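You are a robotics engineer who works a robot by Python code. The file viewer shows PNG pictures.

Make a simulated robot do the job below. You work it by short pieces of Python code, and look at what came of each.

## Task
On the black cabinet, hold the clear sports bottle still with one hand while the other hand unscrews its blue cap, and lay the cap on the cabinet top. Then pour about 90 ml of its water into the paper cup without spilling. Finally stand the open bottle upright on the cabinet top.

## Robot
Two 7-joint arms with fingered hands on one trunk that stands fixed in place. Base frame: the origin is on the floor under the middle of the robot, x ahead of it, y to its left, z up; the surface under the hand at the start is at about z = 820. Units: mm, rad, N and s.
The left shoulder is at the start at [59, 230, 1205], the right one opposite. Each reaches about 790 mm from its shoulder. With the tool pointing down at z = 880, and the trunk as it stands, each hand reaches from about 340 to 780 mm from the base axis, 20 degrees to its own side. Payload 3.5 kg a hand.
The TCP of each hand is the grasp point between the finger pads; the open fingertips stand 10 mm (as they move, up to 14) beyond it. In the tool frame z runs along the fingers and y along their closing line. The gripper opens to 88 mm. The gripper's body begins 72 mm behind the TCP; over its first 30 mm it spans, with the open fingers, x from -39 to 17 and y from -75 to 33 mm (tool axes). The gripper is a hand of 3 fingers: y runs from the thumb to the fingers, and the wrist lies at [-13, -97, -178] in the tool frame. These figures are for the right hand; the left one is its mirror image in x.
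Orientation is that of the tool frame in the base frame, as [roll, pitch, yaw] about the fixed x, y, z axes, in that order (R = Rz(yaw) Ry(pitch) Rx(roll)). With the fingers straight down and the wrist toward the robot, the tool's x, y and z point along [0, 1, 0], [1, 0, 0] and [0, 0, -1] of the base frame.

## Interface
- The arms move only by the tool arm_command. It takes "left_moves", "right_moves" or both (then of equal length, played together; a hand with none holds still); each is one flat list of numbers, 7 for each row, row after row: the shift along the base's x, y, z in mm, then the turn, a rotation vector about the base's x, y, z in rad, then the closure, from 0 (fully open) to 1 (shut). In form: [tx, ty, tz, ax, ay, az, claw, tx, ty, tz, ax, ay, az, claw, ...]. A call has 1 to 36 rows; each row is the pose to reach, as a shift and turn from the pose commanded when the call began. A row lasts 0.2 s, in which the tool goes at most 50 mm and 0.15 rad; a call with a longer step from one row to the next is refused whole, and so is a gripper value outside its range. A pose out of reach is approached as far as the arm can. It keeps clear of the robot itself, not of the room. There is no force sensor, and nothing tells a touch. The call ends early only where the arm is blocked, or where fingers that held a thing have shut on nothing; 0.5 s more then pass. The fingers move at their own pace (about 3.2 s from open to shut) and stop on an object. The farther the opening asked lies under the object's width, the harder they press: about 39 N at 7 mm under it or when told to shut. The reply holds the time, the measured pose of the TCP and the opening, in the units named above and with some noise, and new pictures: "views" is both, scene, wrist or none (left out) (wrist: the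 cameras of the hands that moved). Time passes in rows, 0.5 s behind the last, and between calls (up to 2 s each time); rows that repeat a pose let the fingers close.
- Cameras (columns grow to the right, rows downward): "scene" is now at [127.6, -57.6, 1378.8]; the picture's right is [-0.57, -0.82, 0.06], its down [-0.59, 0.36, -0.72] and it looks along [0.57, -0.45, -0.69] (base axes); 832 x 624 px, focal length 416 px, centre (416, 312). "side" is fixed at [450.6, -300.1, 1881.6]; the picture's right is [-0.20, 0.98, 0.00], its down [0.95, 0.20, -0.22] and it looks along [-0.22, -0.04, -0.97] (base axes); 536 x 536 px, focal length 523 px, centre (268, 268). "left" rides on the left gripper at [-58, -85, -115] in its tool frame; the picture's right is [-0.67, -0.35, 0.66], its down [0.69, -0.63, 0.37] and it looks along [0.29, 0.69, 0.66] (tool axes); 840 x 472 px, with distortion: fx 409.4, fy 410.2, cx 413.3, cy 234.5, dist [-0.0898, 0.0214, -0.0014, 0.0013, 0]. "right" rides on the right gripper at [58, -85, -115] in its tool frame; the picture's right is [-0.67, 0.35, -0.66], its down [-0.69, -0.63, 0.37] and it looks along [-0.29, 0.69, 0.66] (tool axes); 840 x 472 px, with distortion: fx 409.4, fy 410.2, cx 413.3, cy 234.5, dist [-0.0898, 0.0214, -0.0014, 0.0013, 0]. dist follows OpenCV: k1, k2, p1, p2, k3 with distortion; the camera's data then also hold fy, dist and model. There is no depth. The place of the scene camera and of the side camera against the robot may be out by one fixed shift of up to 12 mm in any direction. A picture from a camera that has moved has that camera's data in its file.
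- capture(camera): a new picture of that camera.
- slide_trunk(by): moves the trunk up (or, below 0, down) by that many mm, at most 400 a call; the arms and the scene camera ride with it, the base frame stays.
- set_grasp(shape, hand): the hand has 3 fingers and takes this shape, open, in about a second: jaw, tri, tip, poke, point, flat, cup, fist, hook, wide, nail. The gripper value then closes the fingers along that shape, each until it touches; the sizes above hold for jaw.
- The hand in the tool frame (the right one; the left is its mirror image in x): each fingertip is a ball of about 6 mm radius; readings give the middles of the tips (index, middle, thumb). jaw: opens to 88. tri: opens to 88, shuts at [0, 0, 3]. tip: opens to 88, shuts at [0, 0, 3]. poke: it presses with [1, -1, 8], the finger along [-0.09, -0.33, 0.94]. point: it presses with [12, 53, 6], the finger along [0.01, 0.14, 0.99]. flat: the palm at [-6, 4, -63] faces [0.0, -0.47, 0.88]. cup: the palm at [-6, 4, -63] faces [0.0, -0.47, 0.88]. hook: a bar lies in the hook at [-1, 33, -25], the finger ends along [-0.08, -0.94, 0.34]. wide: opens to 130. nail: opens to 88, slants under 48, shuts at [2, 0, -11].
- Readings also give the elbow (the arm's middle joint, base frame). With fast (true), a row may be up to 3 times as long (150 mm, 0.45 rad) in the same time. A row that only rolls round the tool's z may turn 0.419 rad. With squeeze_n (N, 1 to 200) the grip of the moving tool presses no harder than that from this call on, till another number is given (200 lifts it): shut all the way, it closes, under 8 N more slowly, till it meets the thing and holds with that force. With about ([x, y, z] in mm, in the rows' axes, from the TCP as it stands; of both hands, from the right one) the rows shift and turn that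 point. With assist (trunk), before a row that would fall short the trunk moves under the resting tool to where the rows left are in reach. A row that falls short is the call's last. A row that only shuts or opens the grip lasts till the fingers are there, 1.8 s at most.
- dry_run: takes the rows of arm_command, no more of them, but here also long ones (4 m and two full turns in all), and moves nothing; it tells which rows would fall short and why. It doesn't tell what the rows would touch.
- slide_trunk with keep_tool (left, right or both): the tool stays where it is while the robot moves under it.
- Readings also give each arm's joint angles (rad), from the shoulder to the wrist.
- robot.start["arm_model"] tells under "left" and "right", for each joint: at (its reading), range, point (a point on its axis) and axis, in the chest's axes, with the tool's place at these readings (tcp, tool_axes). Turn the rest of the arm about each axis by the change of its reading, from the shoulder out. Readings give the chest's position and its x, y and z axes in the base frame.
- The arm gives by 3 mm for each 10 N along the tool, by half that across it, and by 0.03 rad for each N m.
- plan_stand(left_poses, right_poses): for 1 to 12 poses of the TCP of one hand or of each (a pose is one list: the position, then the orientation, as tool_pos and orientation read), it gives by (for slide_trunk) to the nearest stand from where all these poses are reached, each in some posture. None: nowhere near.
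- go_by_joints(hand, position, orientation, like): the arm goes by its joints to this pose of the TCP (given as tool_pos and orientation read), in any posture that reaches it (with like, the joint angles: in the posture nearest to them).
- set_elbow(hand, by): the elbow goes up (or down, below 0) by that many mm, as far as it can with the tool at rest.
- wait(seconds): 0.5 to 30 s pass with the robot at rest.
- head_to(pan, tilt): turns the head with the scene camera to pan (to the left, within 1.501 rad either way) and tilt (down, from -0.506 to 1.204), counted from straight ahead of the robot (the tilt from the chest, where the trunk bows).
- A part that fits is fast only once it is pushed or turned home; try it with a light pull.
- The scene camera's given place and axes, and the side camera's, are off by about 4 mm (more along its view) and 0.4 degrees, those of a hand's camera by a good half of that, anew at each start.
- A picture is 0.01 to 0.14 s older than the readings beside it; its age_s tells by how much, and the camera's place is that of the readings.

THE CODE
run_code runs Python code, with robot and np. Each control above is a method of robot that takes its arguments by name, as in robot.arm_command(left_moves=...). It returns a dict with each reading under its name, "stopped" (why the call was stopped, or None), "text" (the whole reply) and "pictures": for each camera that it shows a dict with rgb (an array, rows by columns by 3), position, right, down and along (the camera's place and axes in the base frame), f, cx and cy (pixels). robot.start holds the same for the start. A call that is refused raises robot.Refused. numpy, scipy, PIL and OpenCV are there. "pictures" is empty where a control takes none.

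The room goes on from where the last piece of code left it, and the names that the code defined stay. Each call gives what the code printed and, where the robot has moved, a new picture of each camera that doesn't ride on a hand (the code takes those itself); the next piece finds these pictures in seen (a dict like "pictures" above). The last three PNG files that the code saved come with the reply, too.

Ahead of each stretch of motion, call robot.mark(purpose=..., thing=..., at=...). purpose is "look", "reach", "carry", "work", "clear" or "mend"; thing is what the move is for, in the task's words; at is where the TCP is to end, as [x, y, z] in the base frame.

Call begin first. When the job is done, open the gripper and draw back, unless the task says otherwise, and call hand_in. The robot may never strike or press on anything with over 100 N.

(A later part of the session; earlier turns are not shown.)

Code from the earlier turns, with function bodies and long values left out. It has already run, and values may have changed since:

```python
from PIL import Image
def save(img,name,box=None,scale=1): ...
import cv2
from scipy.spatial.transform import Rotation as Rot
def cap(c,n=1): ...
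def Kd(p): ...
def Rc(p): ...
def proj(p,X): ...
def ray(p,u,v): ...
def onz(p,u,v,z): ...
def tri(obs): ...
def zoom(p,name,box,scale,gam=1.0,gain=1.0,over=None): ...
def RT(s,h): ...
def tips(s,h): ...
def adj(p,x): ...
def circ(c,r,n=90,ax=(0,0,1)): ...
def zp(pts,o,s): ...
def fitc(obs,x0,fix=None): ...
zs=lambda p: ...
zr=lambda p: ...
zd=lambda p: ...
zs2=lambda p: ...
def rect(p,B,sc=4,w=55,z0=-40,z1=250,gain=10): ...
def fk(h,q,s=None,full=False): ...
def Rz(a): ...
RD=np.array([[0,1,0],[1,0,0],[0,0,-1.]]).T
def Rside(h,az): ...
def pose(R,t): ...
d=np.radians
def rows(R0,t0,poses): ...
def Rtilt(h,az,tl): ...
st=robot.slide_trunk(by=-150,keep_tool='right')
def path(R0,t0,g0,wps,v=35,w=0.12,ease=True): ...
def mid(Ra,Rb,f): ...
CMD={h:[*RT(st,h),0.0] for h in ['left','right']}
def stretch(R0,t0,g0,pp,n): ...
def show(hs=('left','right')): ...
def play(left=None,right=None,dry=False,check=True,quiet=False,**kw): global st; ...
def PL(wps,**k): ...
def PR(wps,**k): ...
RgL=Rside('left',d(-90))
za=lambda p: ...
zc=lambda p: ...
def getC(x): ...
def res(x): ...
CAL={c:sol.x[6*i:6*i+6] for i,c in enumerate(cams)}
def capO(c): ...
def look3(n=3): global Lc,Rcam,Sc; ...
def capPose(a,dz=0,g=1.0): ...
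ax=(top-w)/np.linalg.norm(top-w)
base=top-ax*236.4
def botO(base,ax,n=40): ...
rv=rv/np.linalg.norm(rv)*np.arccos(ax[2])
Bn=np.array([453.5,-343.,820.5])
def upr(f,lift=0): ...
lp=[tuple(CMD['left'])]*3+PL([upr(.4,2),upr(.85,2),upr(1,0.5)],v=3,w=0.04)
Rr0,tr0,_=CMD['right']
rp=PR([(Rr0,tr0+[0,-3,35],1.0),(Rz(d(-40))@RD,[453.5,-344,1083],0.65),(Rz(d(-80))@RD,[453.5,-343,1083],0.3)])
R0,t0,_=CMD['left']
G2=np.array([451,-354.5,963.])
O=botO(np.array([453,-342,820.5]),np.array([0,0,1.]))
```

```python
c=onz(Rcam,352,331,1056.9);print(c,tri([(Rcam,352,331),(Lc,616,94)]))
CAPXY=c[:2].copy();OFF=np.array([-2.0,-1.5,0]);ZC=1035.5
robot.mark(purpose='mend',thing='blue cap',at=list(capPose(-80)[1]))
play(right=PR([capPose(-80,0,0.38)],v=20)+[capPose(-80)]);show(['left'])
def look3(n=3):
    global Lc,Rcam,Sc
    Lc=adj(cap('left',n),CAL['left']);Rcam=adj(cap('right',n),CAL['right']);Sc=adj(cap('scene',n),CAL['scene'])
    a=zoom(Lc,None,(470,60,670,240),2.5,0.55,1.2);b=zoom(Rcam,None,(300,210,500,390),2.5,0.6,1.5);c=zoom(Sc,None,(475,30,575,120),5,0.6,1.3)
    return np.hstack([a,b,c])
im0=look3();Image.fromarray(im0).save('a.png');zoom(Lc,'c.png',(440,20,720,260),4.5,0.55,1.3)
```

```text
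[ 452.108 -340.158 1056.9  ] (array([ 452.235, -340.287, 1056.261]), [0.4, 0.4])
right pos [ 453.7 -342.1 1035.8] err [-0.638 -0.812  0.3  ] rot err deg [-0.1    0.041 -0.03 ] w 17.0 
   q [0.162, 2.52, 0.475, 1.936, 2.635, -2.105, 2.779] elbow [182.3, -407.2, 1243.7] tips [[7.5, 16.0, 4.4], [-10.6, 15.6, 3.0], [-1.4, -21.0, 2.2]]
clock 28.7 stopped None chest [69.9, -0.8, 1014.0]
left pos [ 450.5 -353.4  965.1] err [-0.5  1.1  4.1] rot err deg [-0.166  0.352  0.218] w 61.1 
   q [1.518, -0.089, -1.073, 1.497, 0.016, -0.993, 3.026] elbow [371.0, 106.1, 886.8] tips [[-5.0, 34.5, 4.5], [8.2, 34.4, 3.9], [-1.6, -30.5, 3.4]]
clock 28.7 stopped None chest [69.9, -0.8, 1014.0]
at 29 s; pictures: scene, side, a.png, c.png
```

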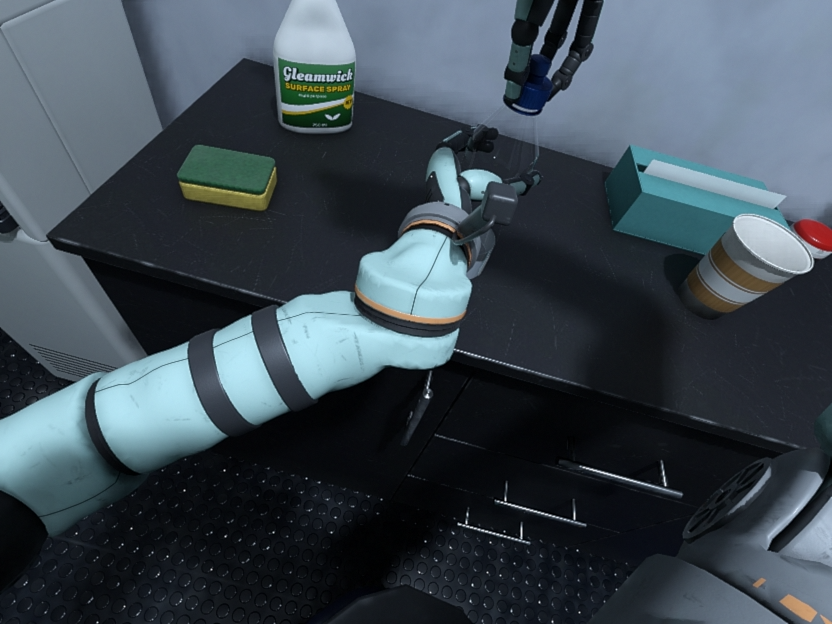

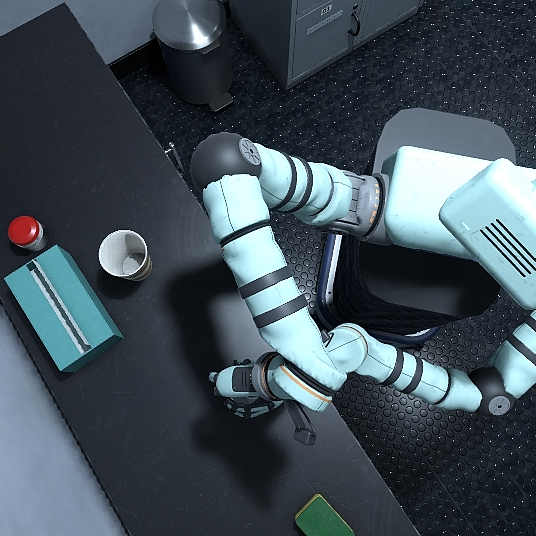

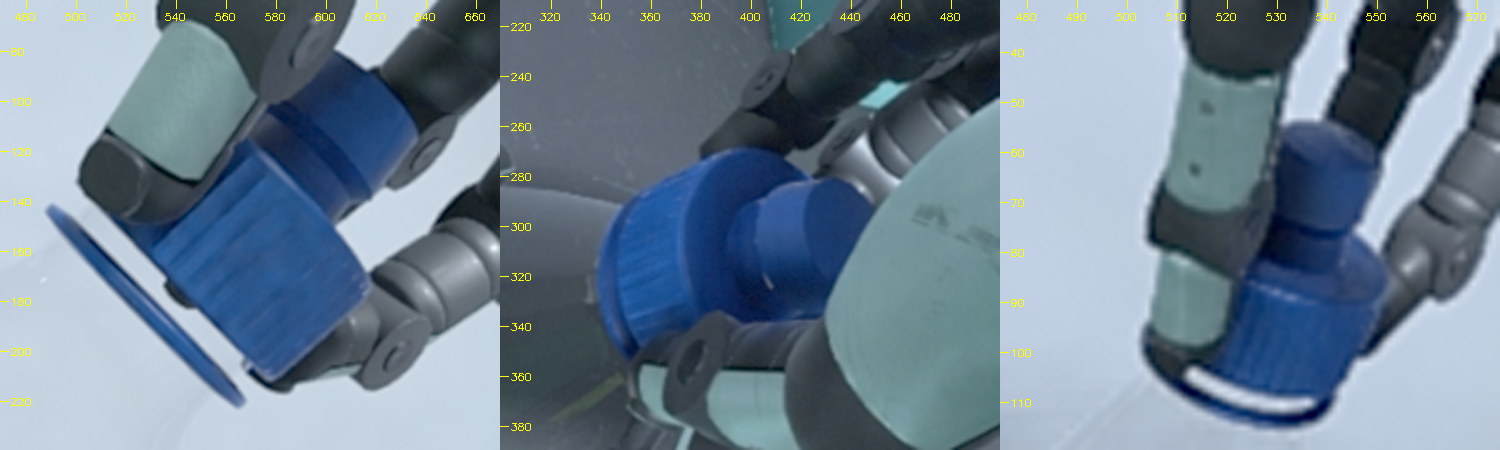

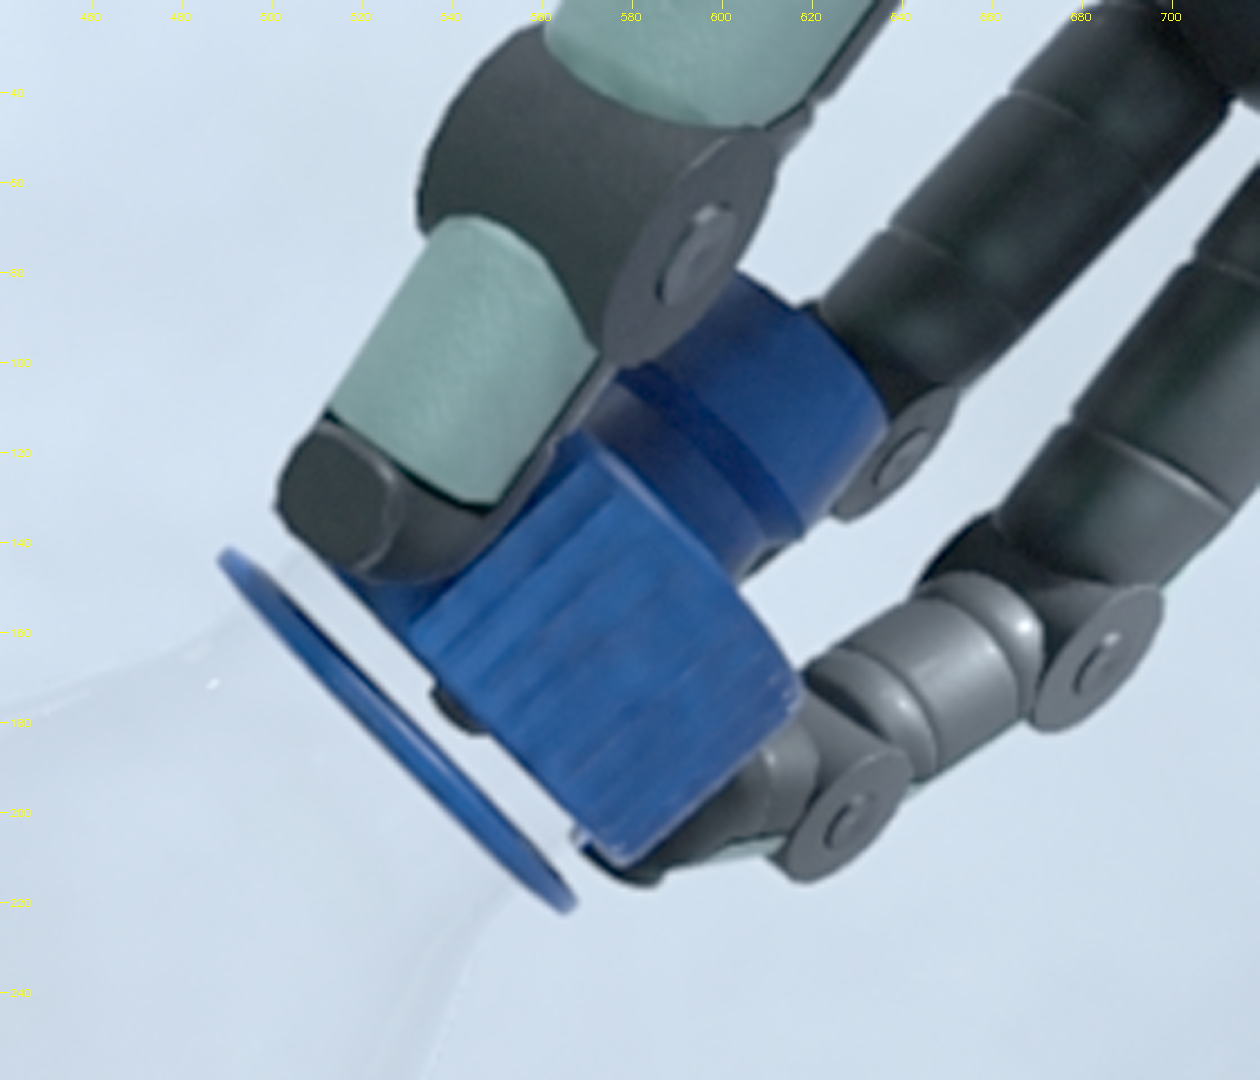

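```python
robot.mark(purpose='work',thing='blue cap',at=list(capPose(60,1.3)[1]))
play(right=PR([capPose(-60,0.1)],w=0.06));show(['left'])
im1=look3();Image.fromarray(np.vstack([im0,im1])).save('a.png');zoom(Lc,'c.png',(440,20,720,260),4.5,0.55,1.3)
```

```text
right pos [ 453.7 -341.7 1035.6] err [-0.89  -1.243  0.   ] rot err deg [-0.108  0.004 -0.321] w 16.4 
   q [0.176, 2.318, 0.595, 2.037, 2.459, -2.094, 2.529] elbow [174.8, -449.4, 1206.0] tips [[5.4, 15.2, 3.3], [-9.0, 14.4, 2.9], [6.4, -21.9, 3.2]]
clock 30.8 stopped None chest [69.9, -0.9, 1014.1]
left pos [ 452.  -352.7  964.6] err [1.  1.8 3.6] rot err deg [-0.262  0.497  0.733] w 60.6 
   q [1.513, -0.087, -1.07, 1.501, 0.016, -1.005, 3.028] elbow [371.9, 105.0, 886.1] tips [[-4.8, 35.2, 3.8], [8.2, 34.4, 3.9], [-1.6, -30.5, 3.4]]
clock 30.8 stopped None chest [69.9, -0.9, 1014.1]
at 31 s; pictures: scene, side, a.png, c.png
```

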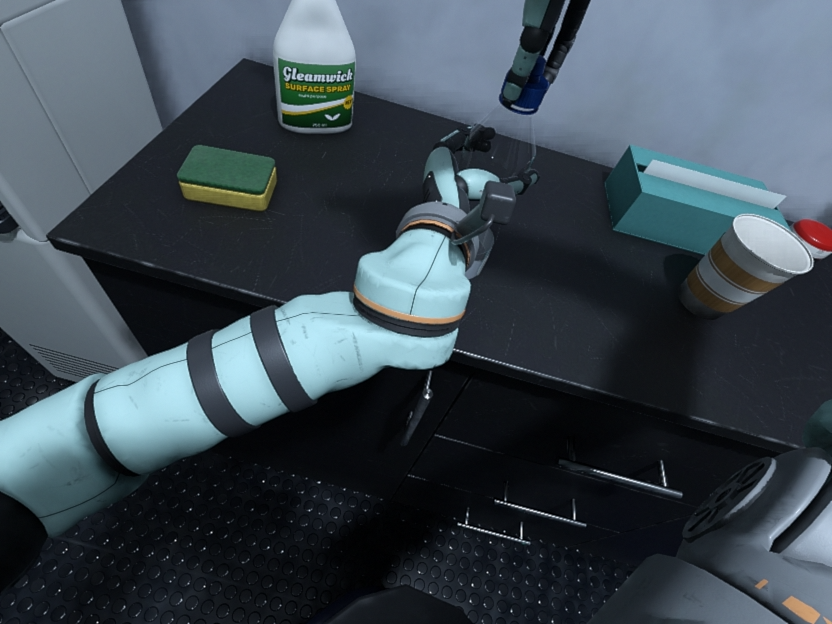

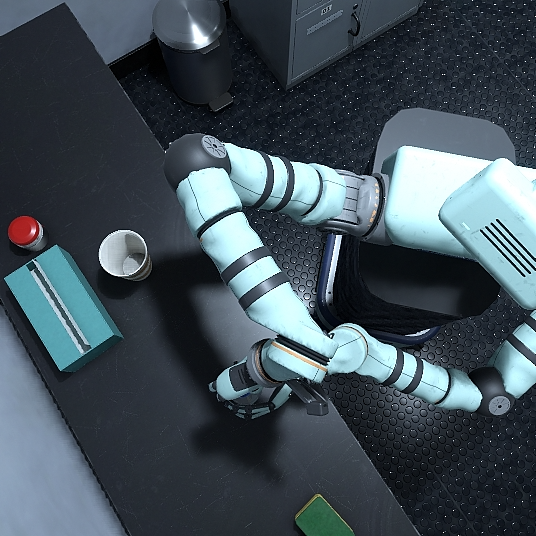

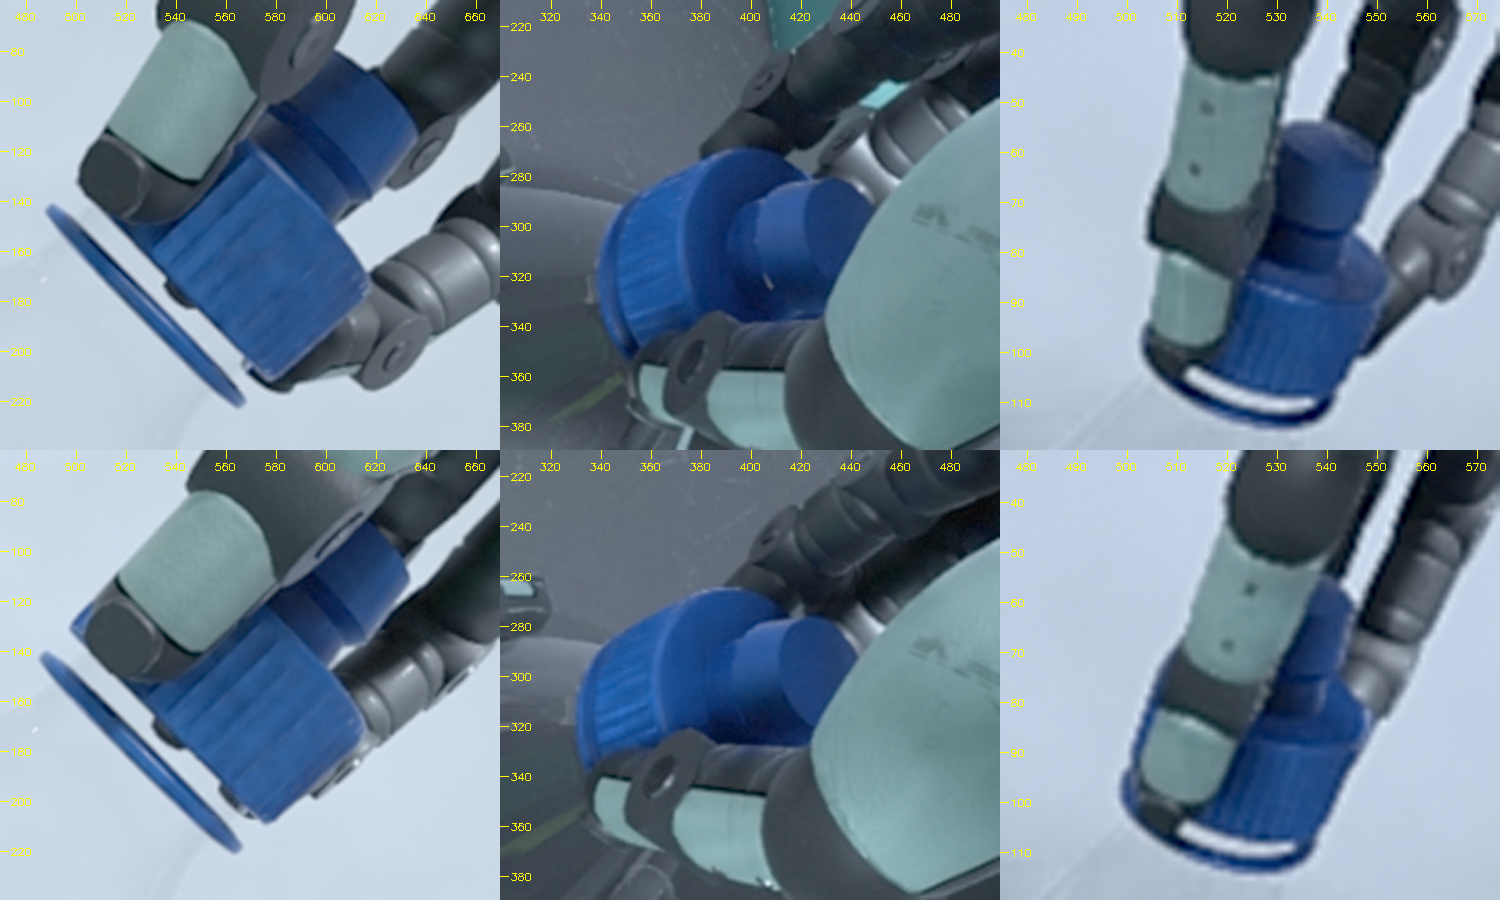

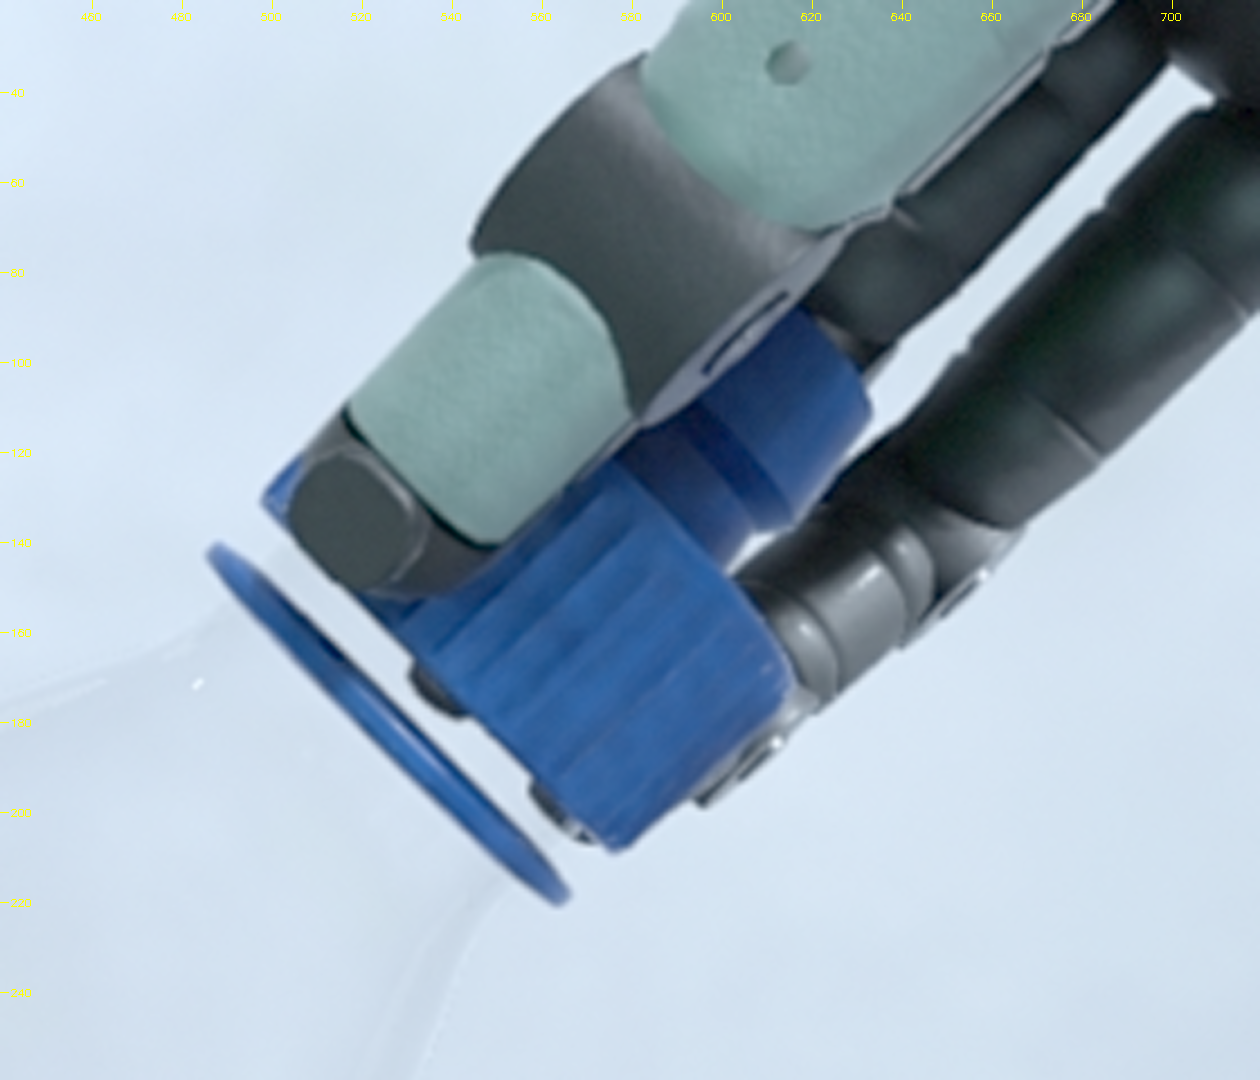

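```python
def capstrip(img):
    # img: 500x450 crop of left camera; rotate so that cap axis is vertical
    g=img[:450,:500].astype(np.float32)[...,1:].mean(2)
    M=cv2.getRotationMatrix2D((230,260),46,3.0);M[:,2]+=np.array([500,230])-np.array([230,260])
    a=cv2.warpAffine(g,M,(1000,620),flags=cv2.INTER_CUBIC)
    return np.clip(128+(cv2.GaussianBlur(a,(0,0),2)-cv2.GaussianBlur(a,(0,0),25))*12,0,255).astype(np.uint8)
Image.fromarray(np.vstack([capstrip(im0),capstrip(im1)])).save('a.png')
print(st['text'])
```

```text
clock: 30.8
left_tool_pos: [452.0, -352.7, 964.6]
left_orientation: [-1.092, 1.561, -2.65]
left_width: 60.6
left_shape: jaw
left_fingertips: [[-4.8, 35.2, 3.8], [8.2, 34.4, 3.9], [-1.6, -30.5, 3.4]]
left_joint angles: [1.513, -0.087, -1.07, 1.501, 0.016, -1.005, 3.028]
left_elbow: [371.9, 105.0, 886.1]
right_tool_pos: [453.7, -341.7, 1035.6]
right_orientation: [3.14, 0.001, 0.518]
right_width: 16.4
right_shape: jaw
right_fingertips: [[5.4, 15.2, 3.3], [-9.0, 14.4, 2.9], [6.4, -21.9, 3.2]]
right_joint angles: [0.176, 2.318, 0.595, 2.037, 2.459, -2.094, 2.529]
right_elbow: [174.8, -449.4, 1206.0]
right joints allow a turn about the tool's z of: [0.524, -2.094]
trunk travel left (down, up): [-102.0, 352.0]
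chest position: [69.9, -0.9, 1014.1]
chest axes: [[0.9469, 0.0005, -0.3216], [0.0, 1.0, 0.0015], [0.3216, -0.0015, 0.9469]]
head pan, tilt: [-0.613, 0.668]
at 31 s; pictures: a.png
```

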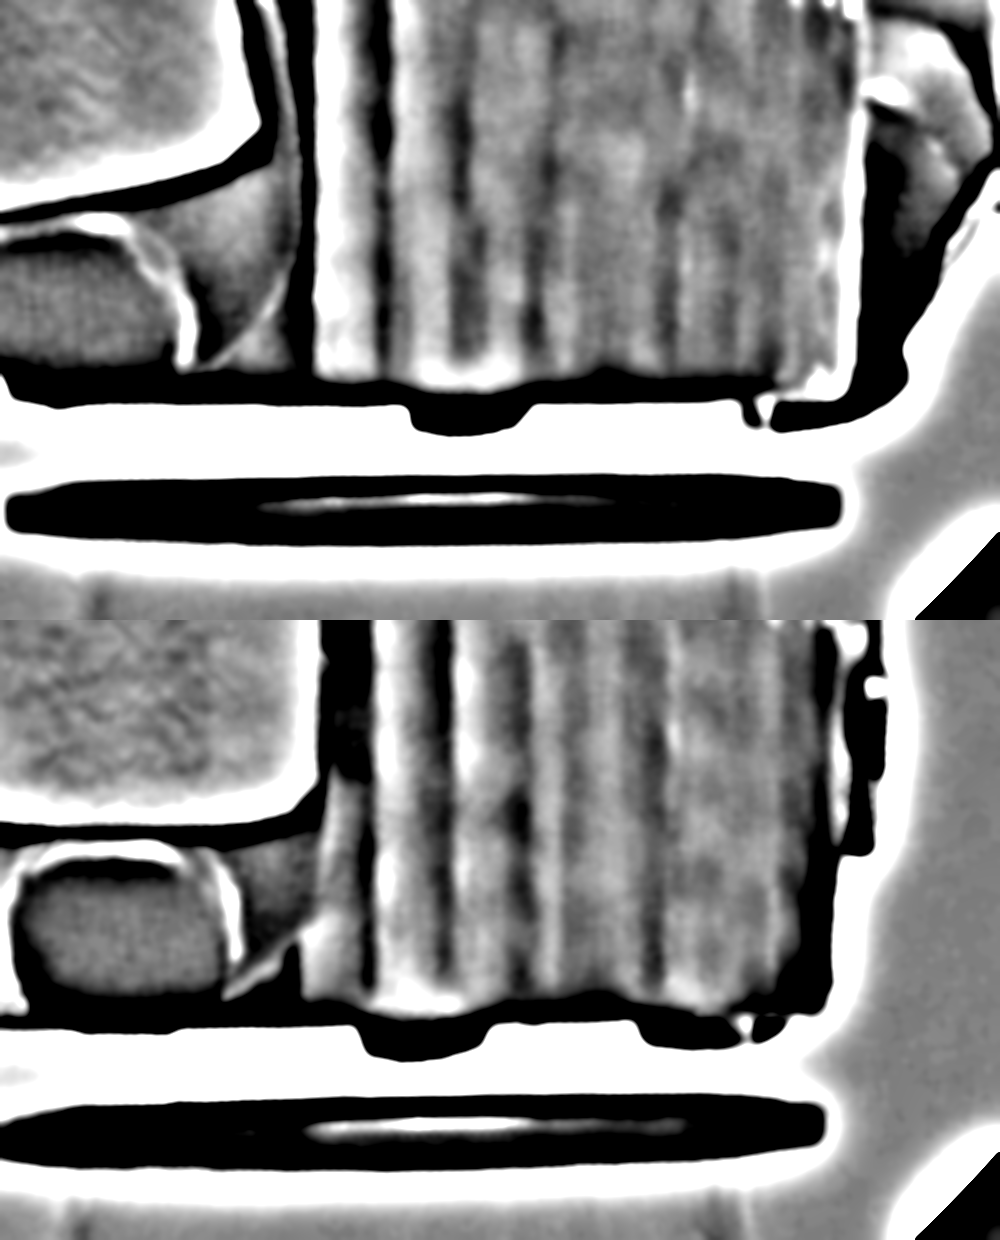

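```python
H=[dict(L=Lc,R=Rcam,st=st)]
play(right=PR([capPose(-47,0.1)],w=0.06));show(['left'])
im2=look3();H.append(dict(L=Lc,R=Rcam,st=st));Image.fromarray(np.vstack([im1,im2])).save('a.png')
Image.fromarray(np.vstack([capstrip(im1),capstrip(im2)])).save('b.png')
```

```text
right pos [ 455.  -341.2 1034.6] err [ 0.406 -1.309 -1.   ] rot err deg [-0.179  0.147 -1.346] w 15.8 
   q [0.148, 2.194, 0.695, 2.079, 2.372, -2.084, 2.342] elbow [173.9, -475.2, 1180.2] tips [[4.1, 17.2, 3.5], [-9.7, 13.9, 3.4], [10.0, -21.6, 2.1]]
clock 32.3 stopped None chest [70.1, -0.9, 1013.7]
left pos [ 454.4 -351.2  965.1] err [3.4 3.3 4.1] rot err deg [-0.284  0.549  1.65 ] w 60.6 
   q [1.51, -0.094, -1.066, 1.503, 0.014, -1.025, 3.032] elbow [371.0, 103.8, 882.7] tips [[-4.8, 35.2, 3.8], [8.2, 34.4, 3.9], [-1.6, -30.5, 3.4]]
clock 32.3 stopped None chest [70.1, -0.9, 1013.7]
at 32 s; pictures: scene, side, a.png, b.png
```

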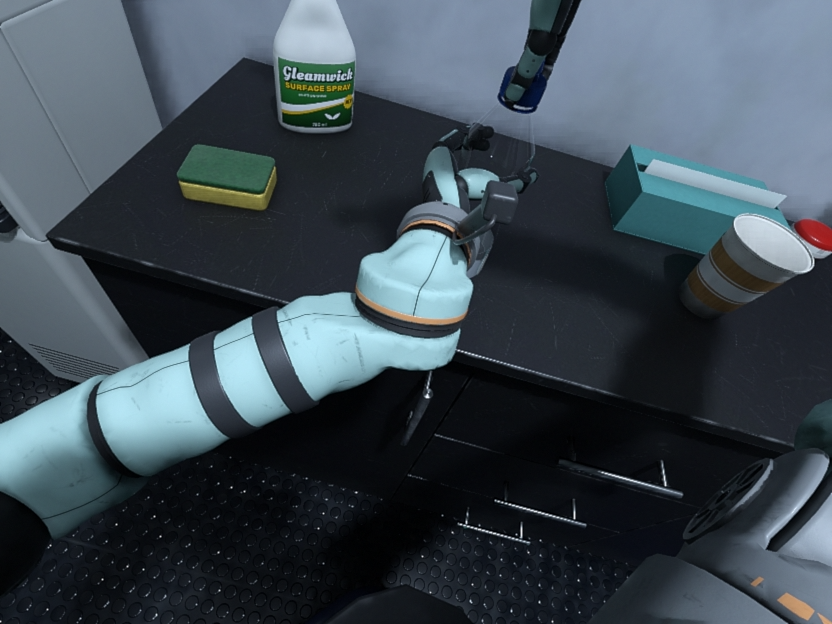

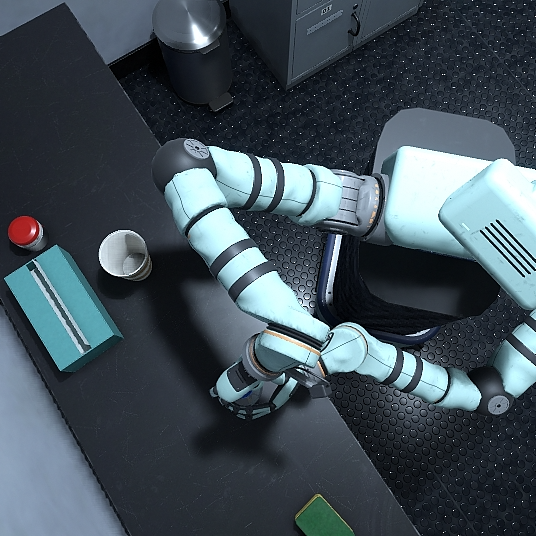

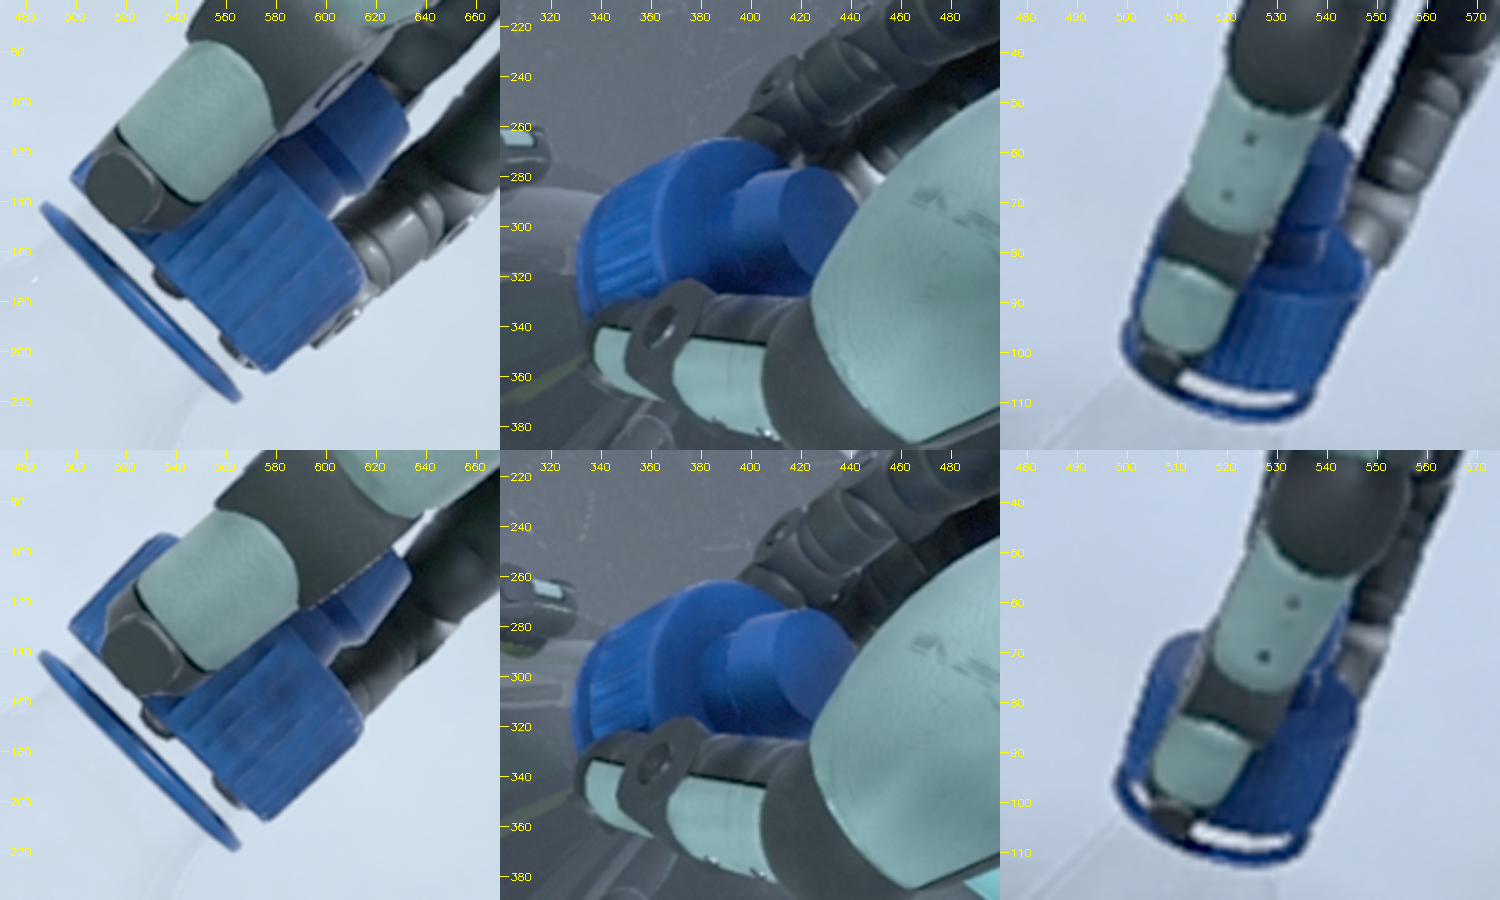

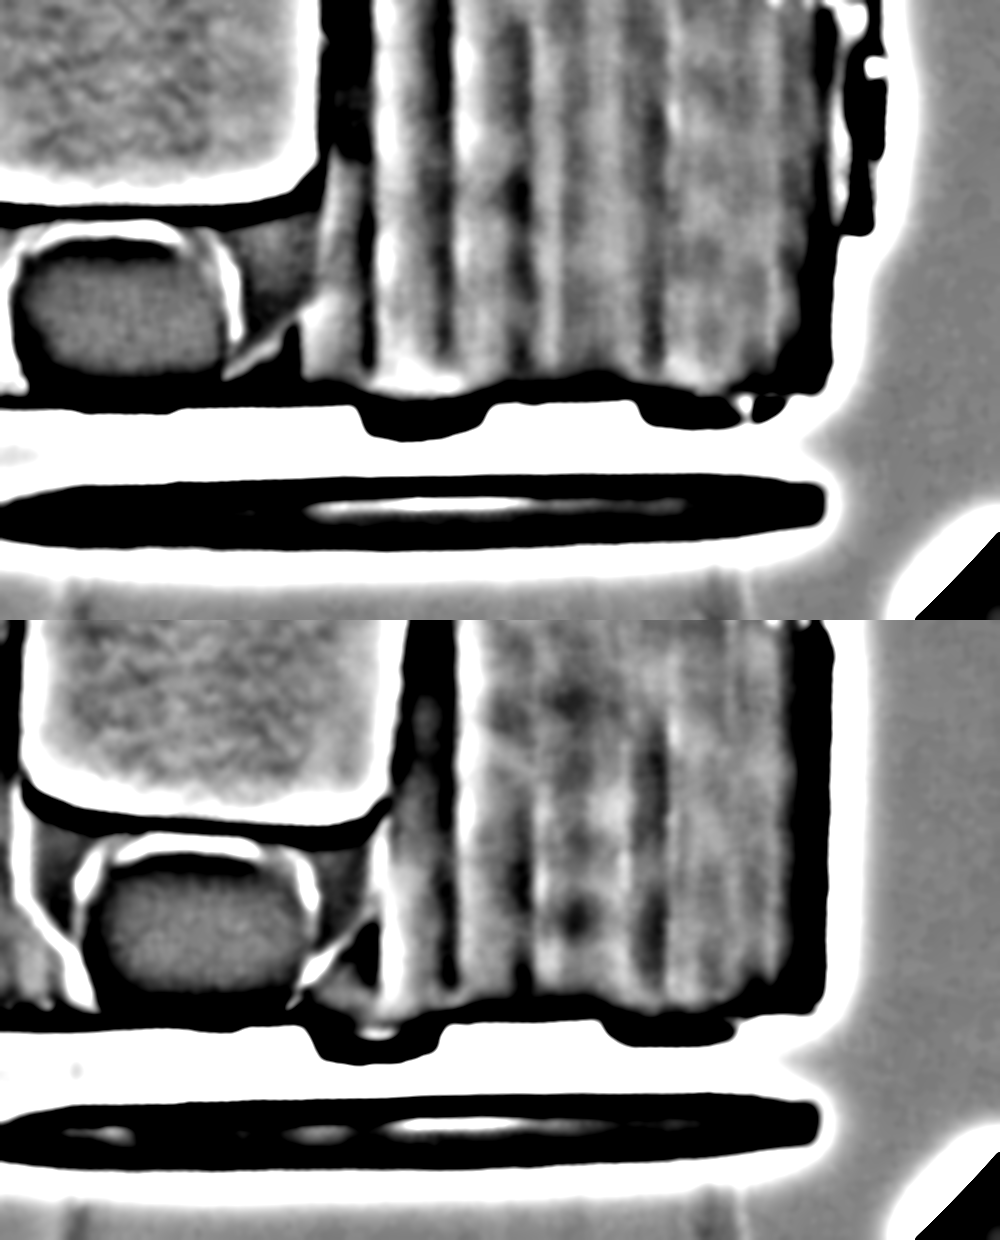

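```python
play(right=PR([capPose(-34,0.1)],w=0.06));show(['left'])
im3=look3();H.append(dict(L=Lc,R=Rcam,st=st));Image.fromarray(np.vstack([im2,im3])).save('a.png')
Image.fromarray(np.vstack([capstrip(im2),capstrip(im3)])).save('b.png')
```

```text
right pos [ 454.7 -340.9 1034.8] err [ 0.23  -1.562 -0.8  ] rot err deg [-0.179 -0.057 -1.282] w 15.8 
   q [0.15, 2.08, 0.747, 2.112, 2.29, -2.018, 2.087] elbow [168.6, -491.7, 1152.7] tips [[4.1, 17.2, 3.5], [-9.1, 12.9, 3.3], [12.7, -20.0, 2.1]]
clock 33.9 stopped None chest [69.9, -1.0, 1013.7]
left pos [ 453.3 -350.9  964.2] err [2.3 3.6 3.2] rot err deg [-0.297  0.476  1.764] w 60.9 
   q [1.508, -0.094, -1.066, 1.506, 0.01, -1.028, 3.032] elbow [368.7, 101.2, 883.4] tips [[-4.8, 35.2, 3.8], [7.9, 34.7, 3.8], [-0.5, -29.8, 3.4]]
clock 33.9 stopped None chest [69.9, -1.0, 1013.7]
at 34 s; pictures: scene, side, a.png, b.png
```

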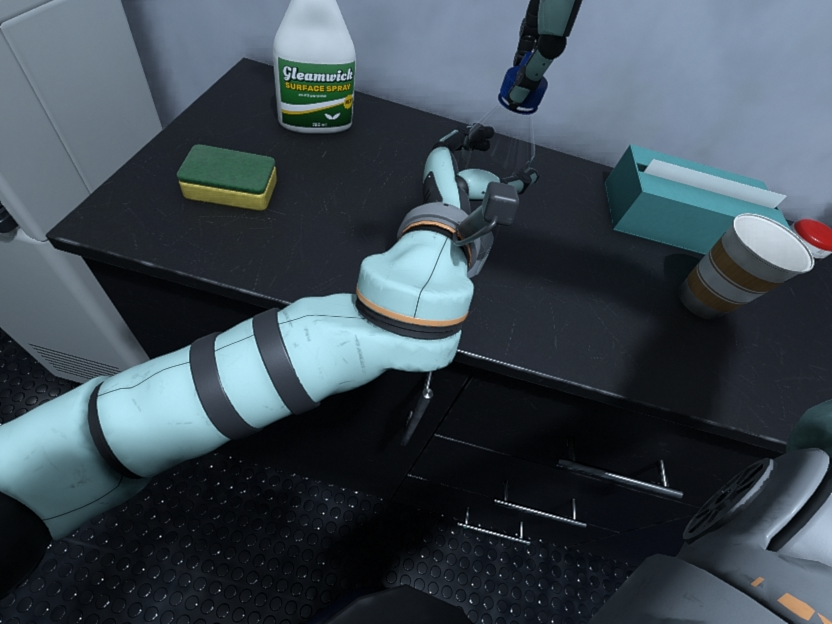

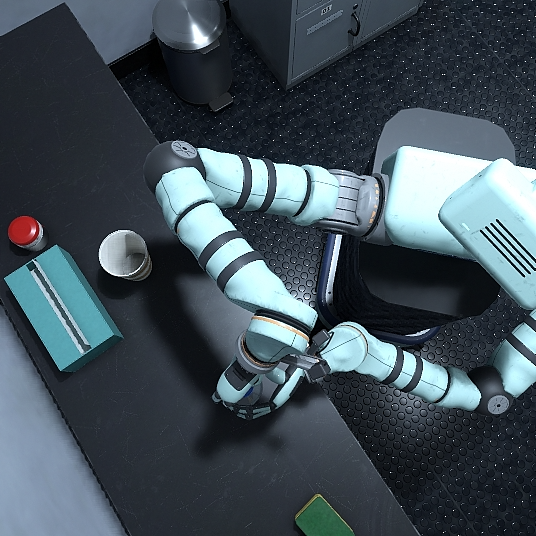

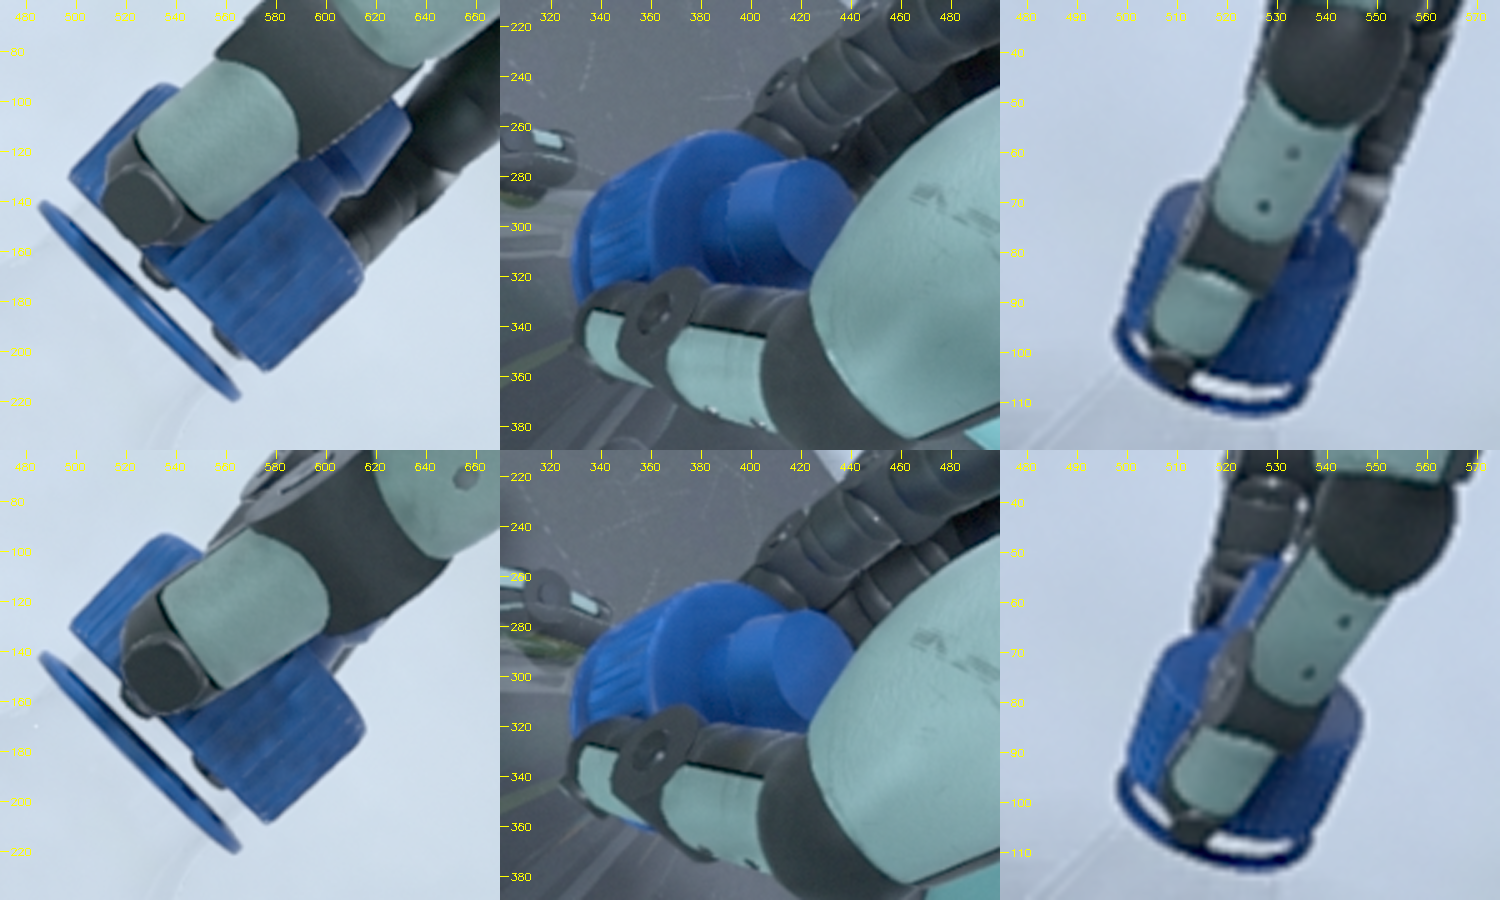

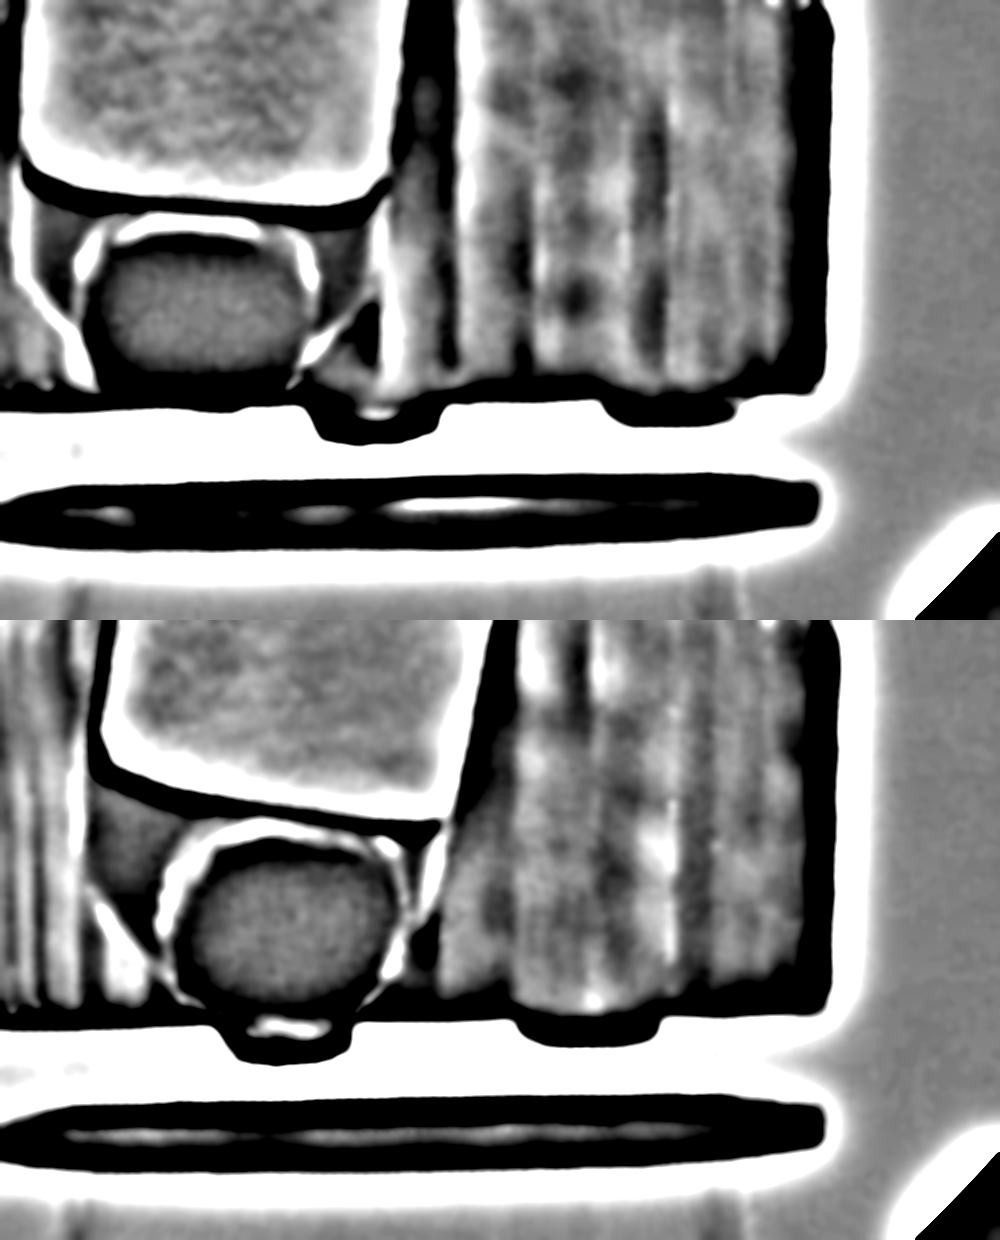

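```python
play(right=PR([capPose(-16,0.2)],w=0.06));show(['left'])
im4=look3();H.append(dict(L=Lc,R=Rcam,st=st));Image.fromarray(np.vstack([im3,im4])).save('a.png')
Image.fromarray(np.vstack([capstrip(im3),capstrip(im4)])).save('b.png')
```

```text
right pos [ 454.2 -337.4 1036. ] err [0.099 1.249 0.3  ] rot err deg [ 0.148 -0.316 -0.032] w 15.0 
   q [0.164, 1.939, 0.791, 2.122, 2.229, -1.883, 1.672] elbow [159.7, -513.8, 1116.7] tips [[5.7, 11.6, 3.0], [-15.1, 15.7, 2.7], [-8.9, -22.3, 2.0]]
clock 36.0 stopped None chest [69.4, -0.8, 1013.8]
left pos [ 450.2 -354.6  965.5] err [-0.8 -0.1  4.5] rot err deg [-0.061  0.5    0.046] w 60.8 
   q [1.522, -0.089, -1.072, 1.499, 0.024, -0.997, 3.023] elbow [370.3, 103.8, 886.9] tips [[-5.4, 34.3, 3.6], [7.9, 34.7, 3.8], [1.4, -30.7, 3.5]]
clock 36.0 stopped None chest [69.4, -0.8, 1013.8]
at 36 s; pictures: scene, side, a.png, b.png
```

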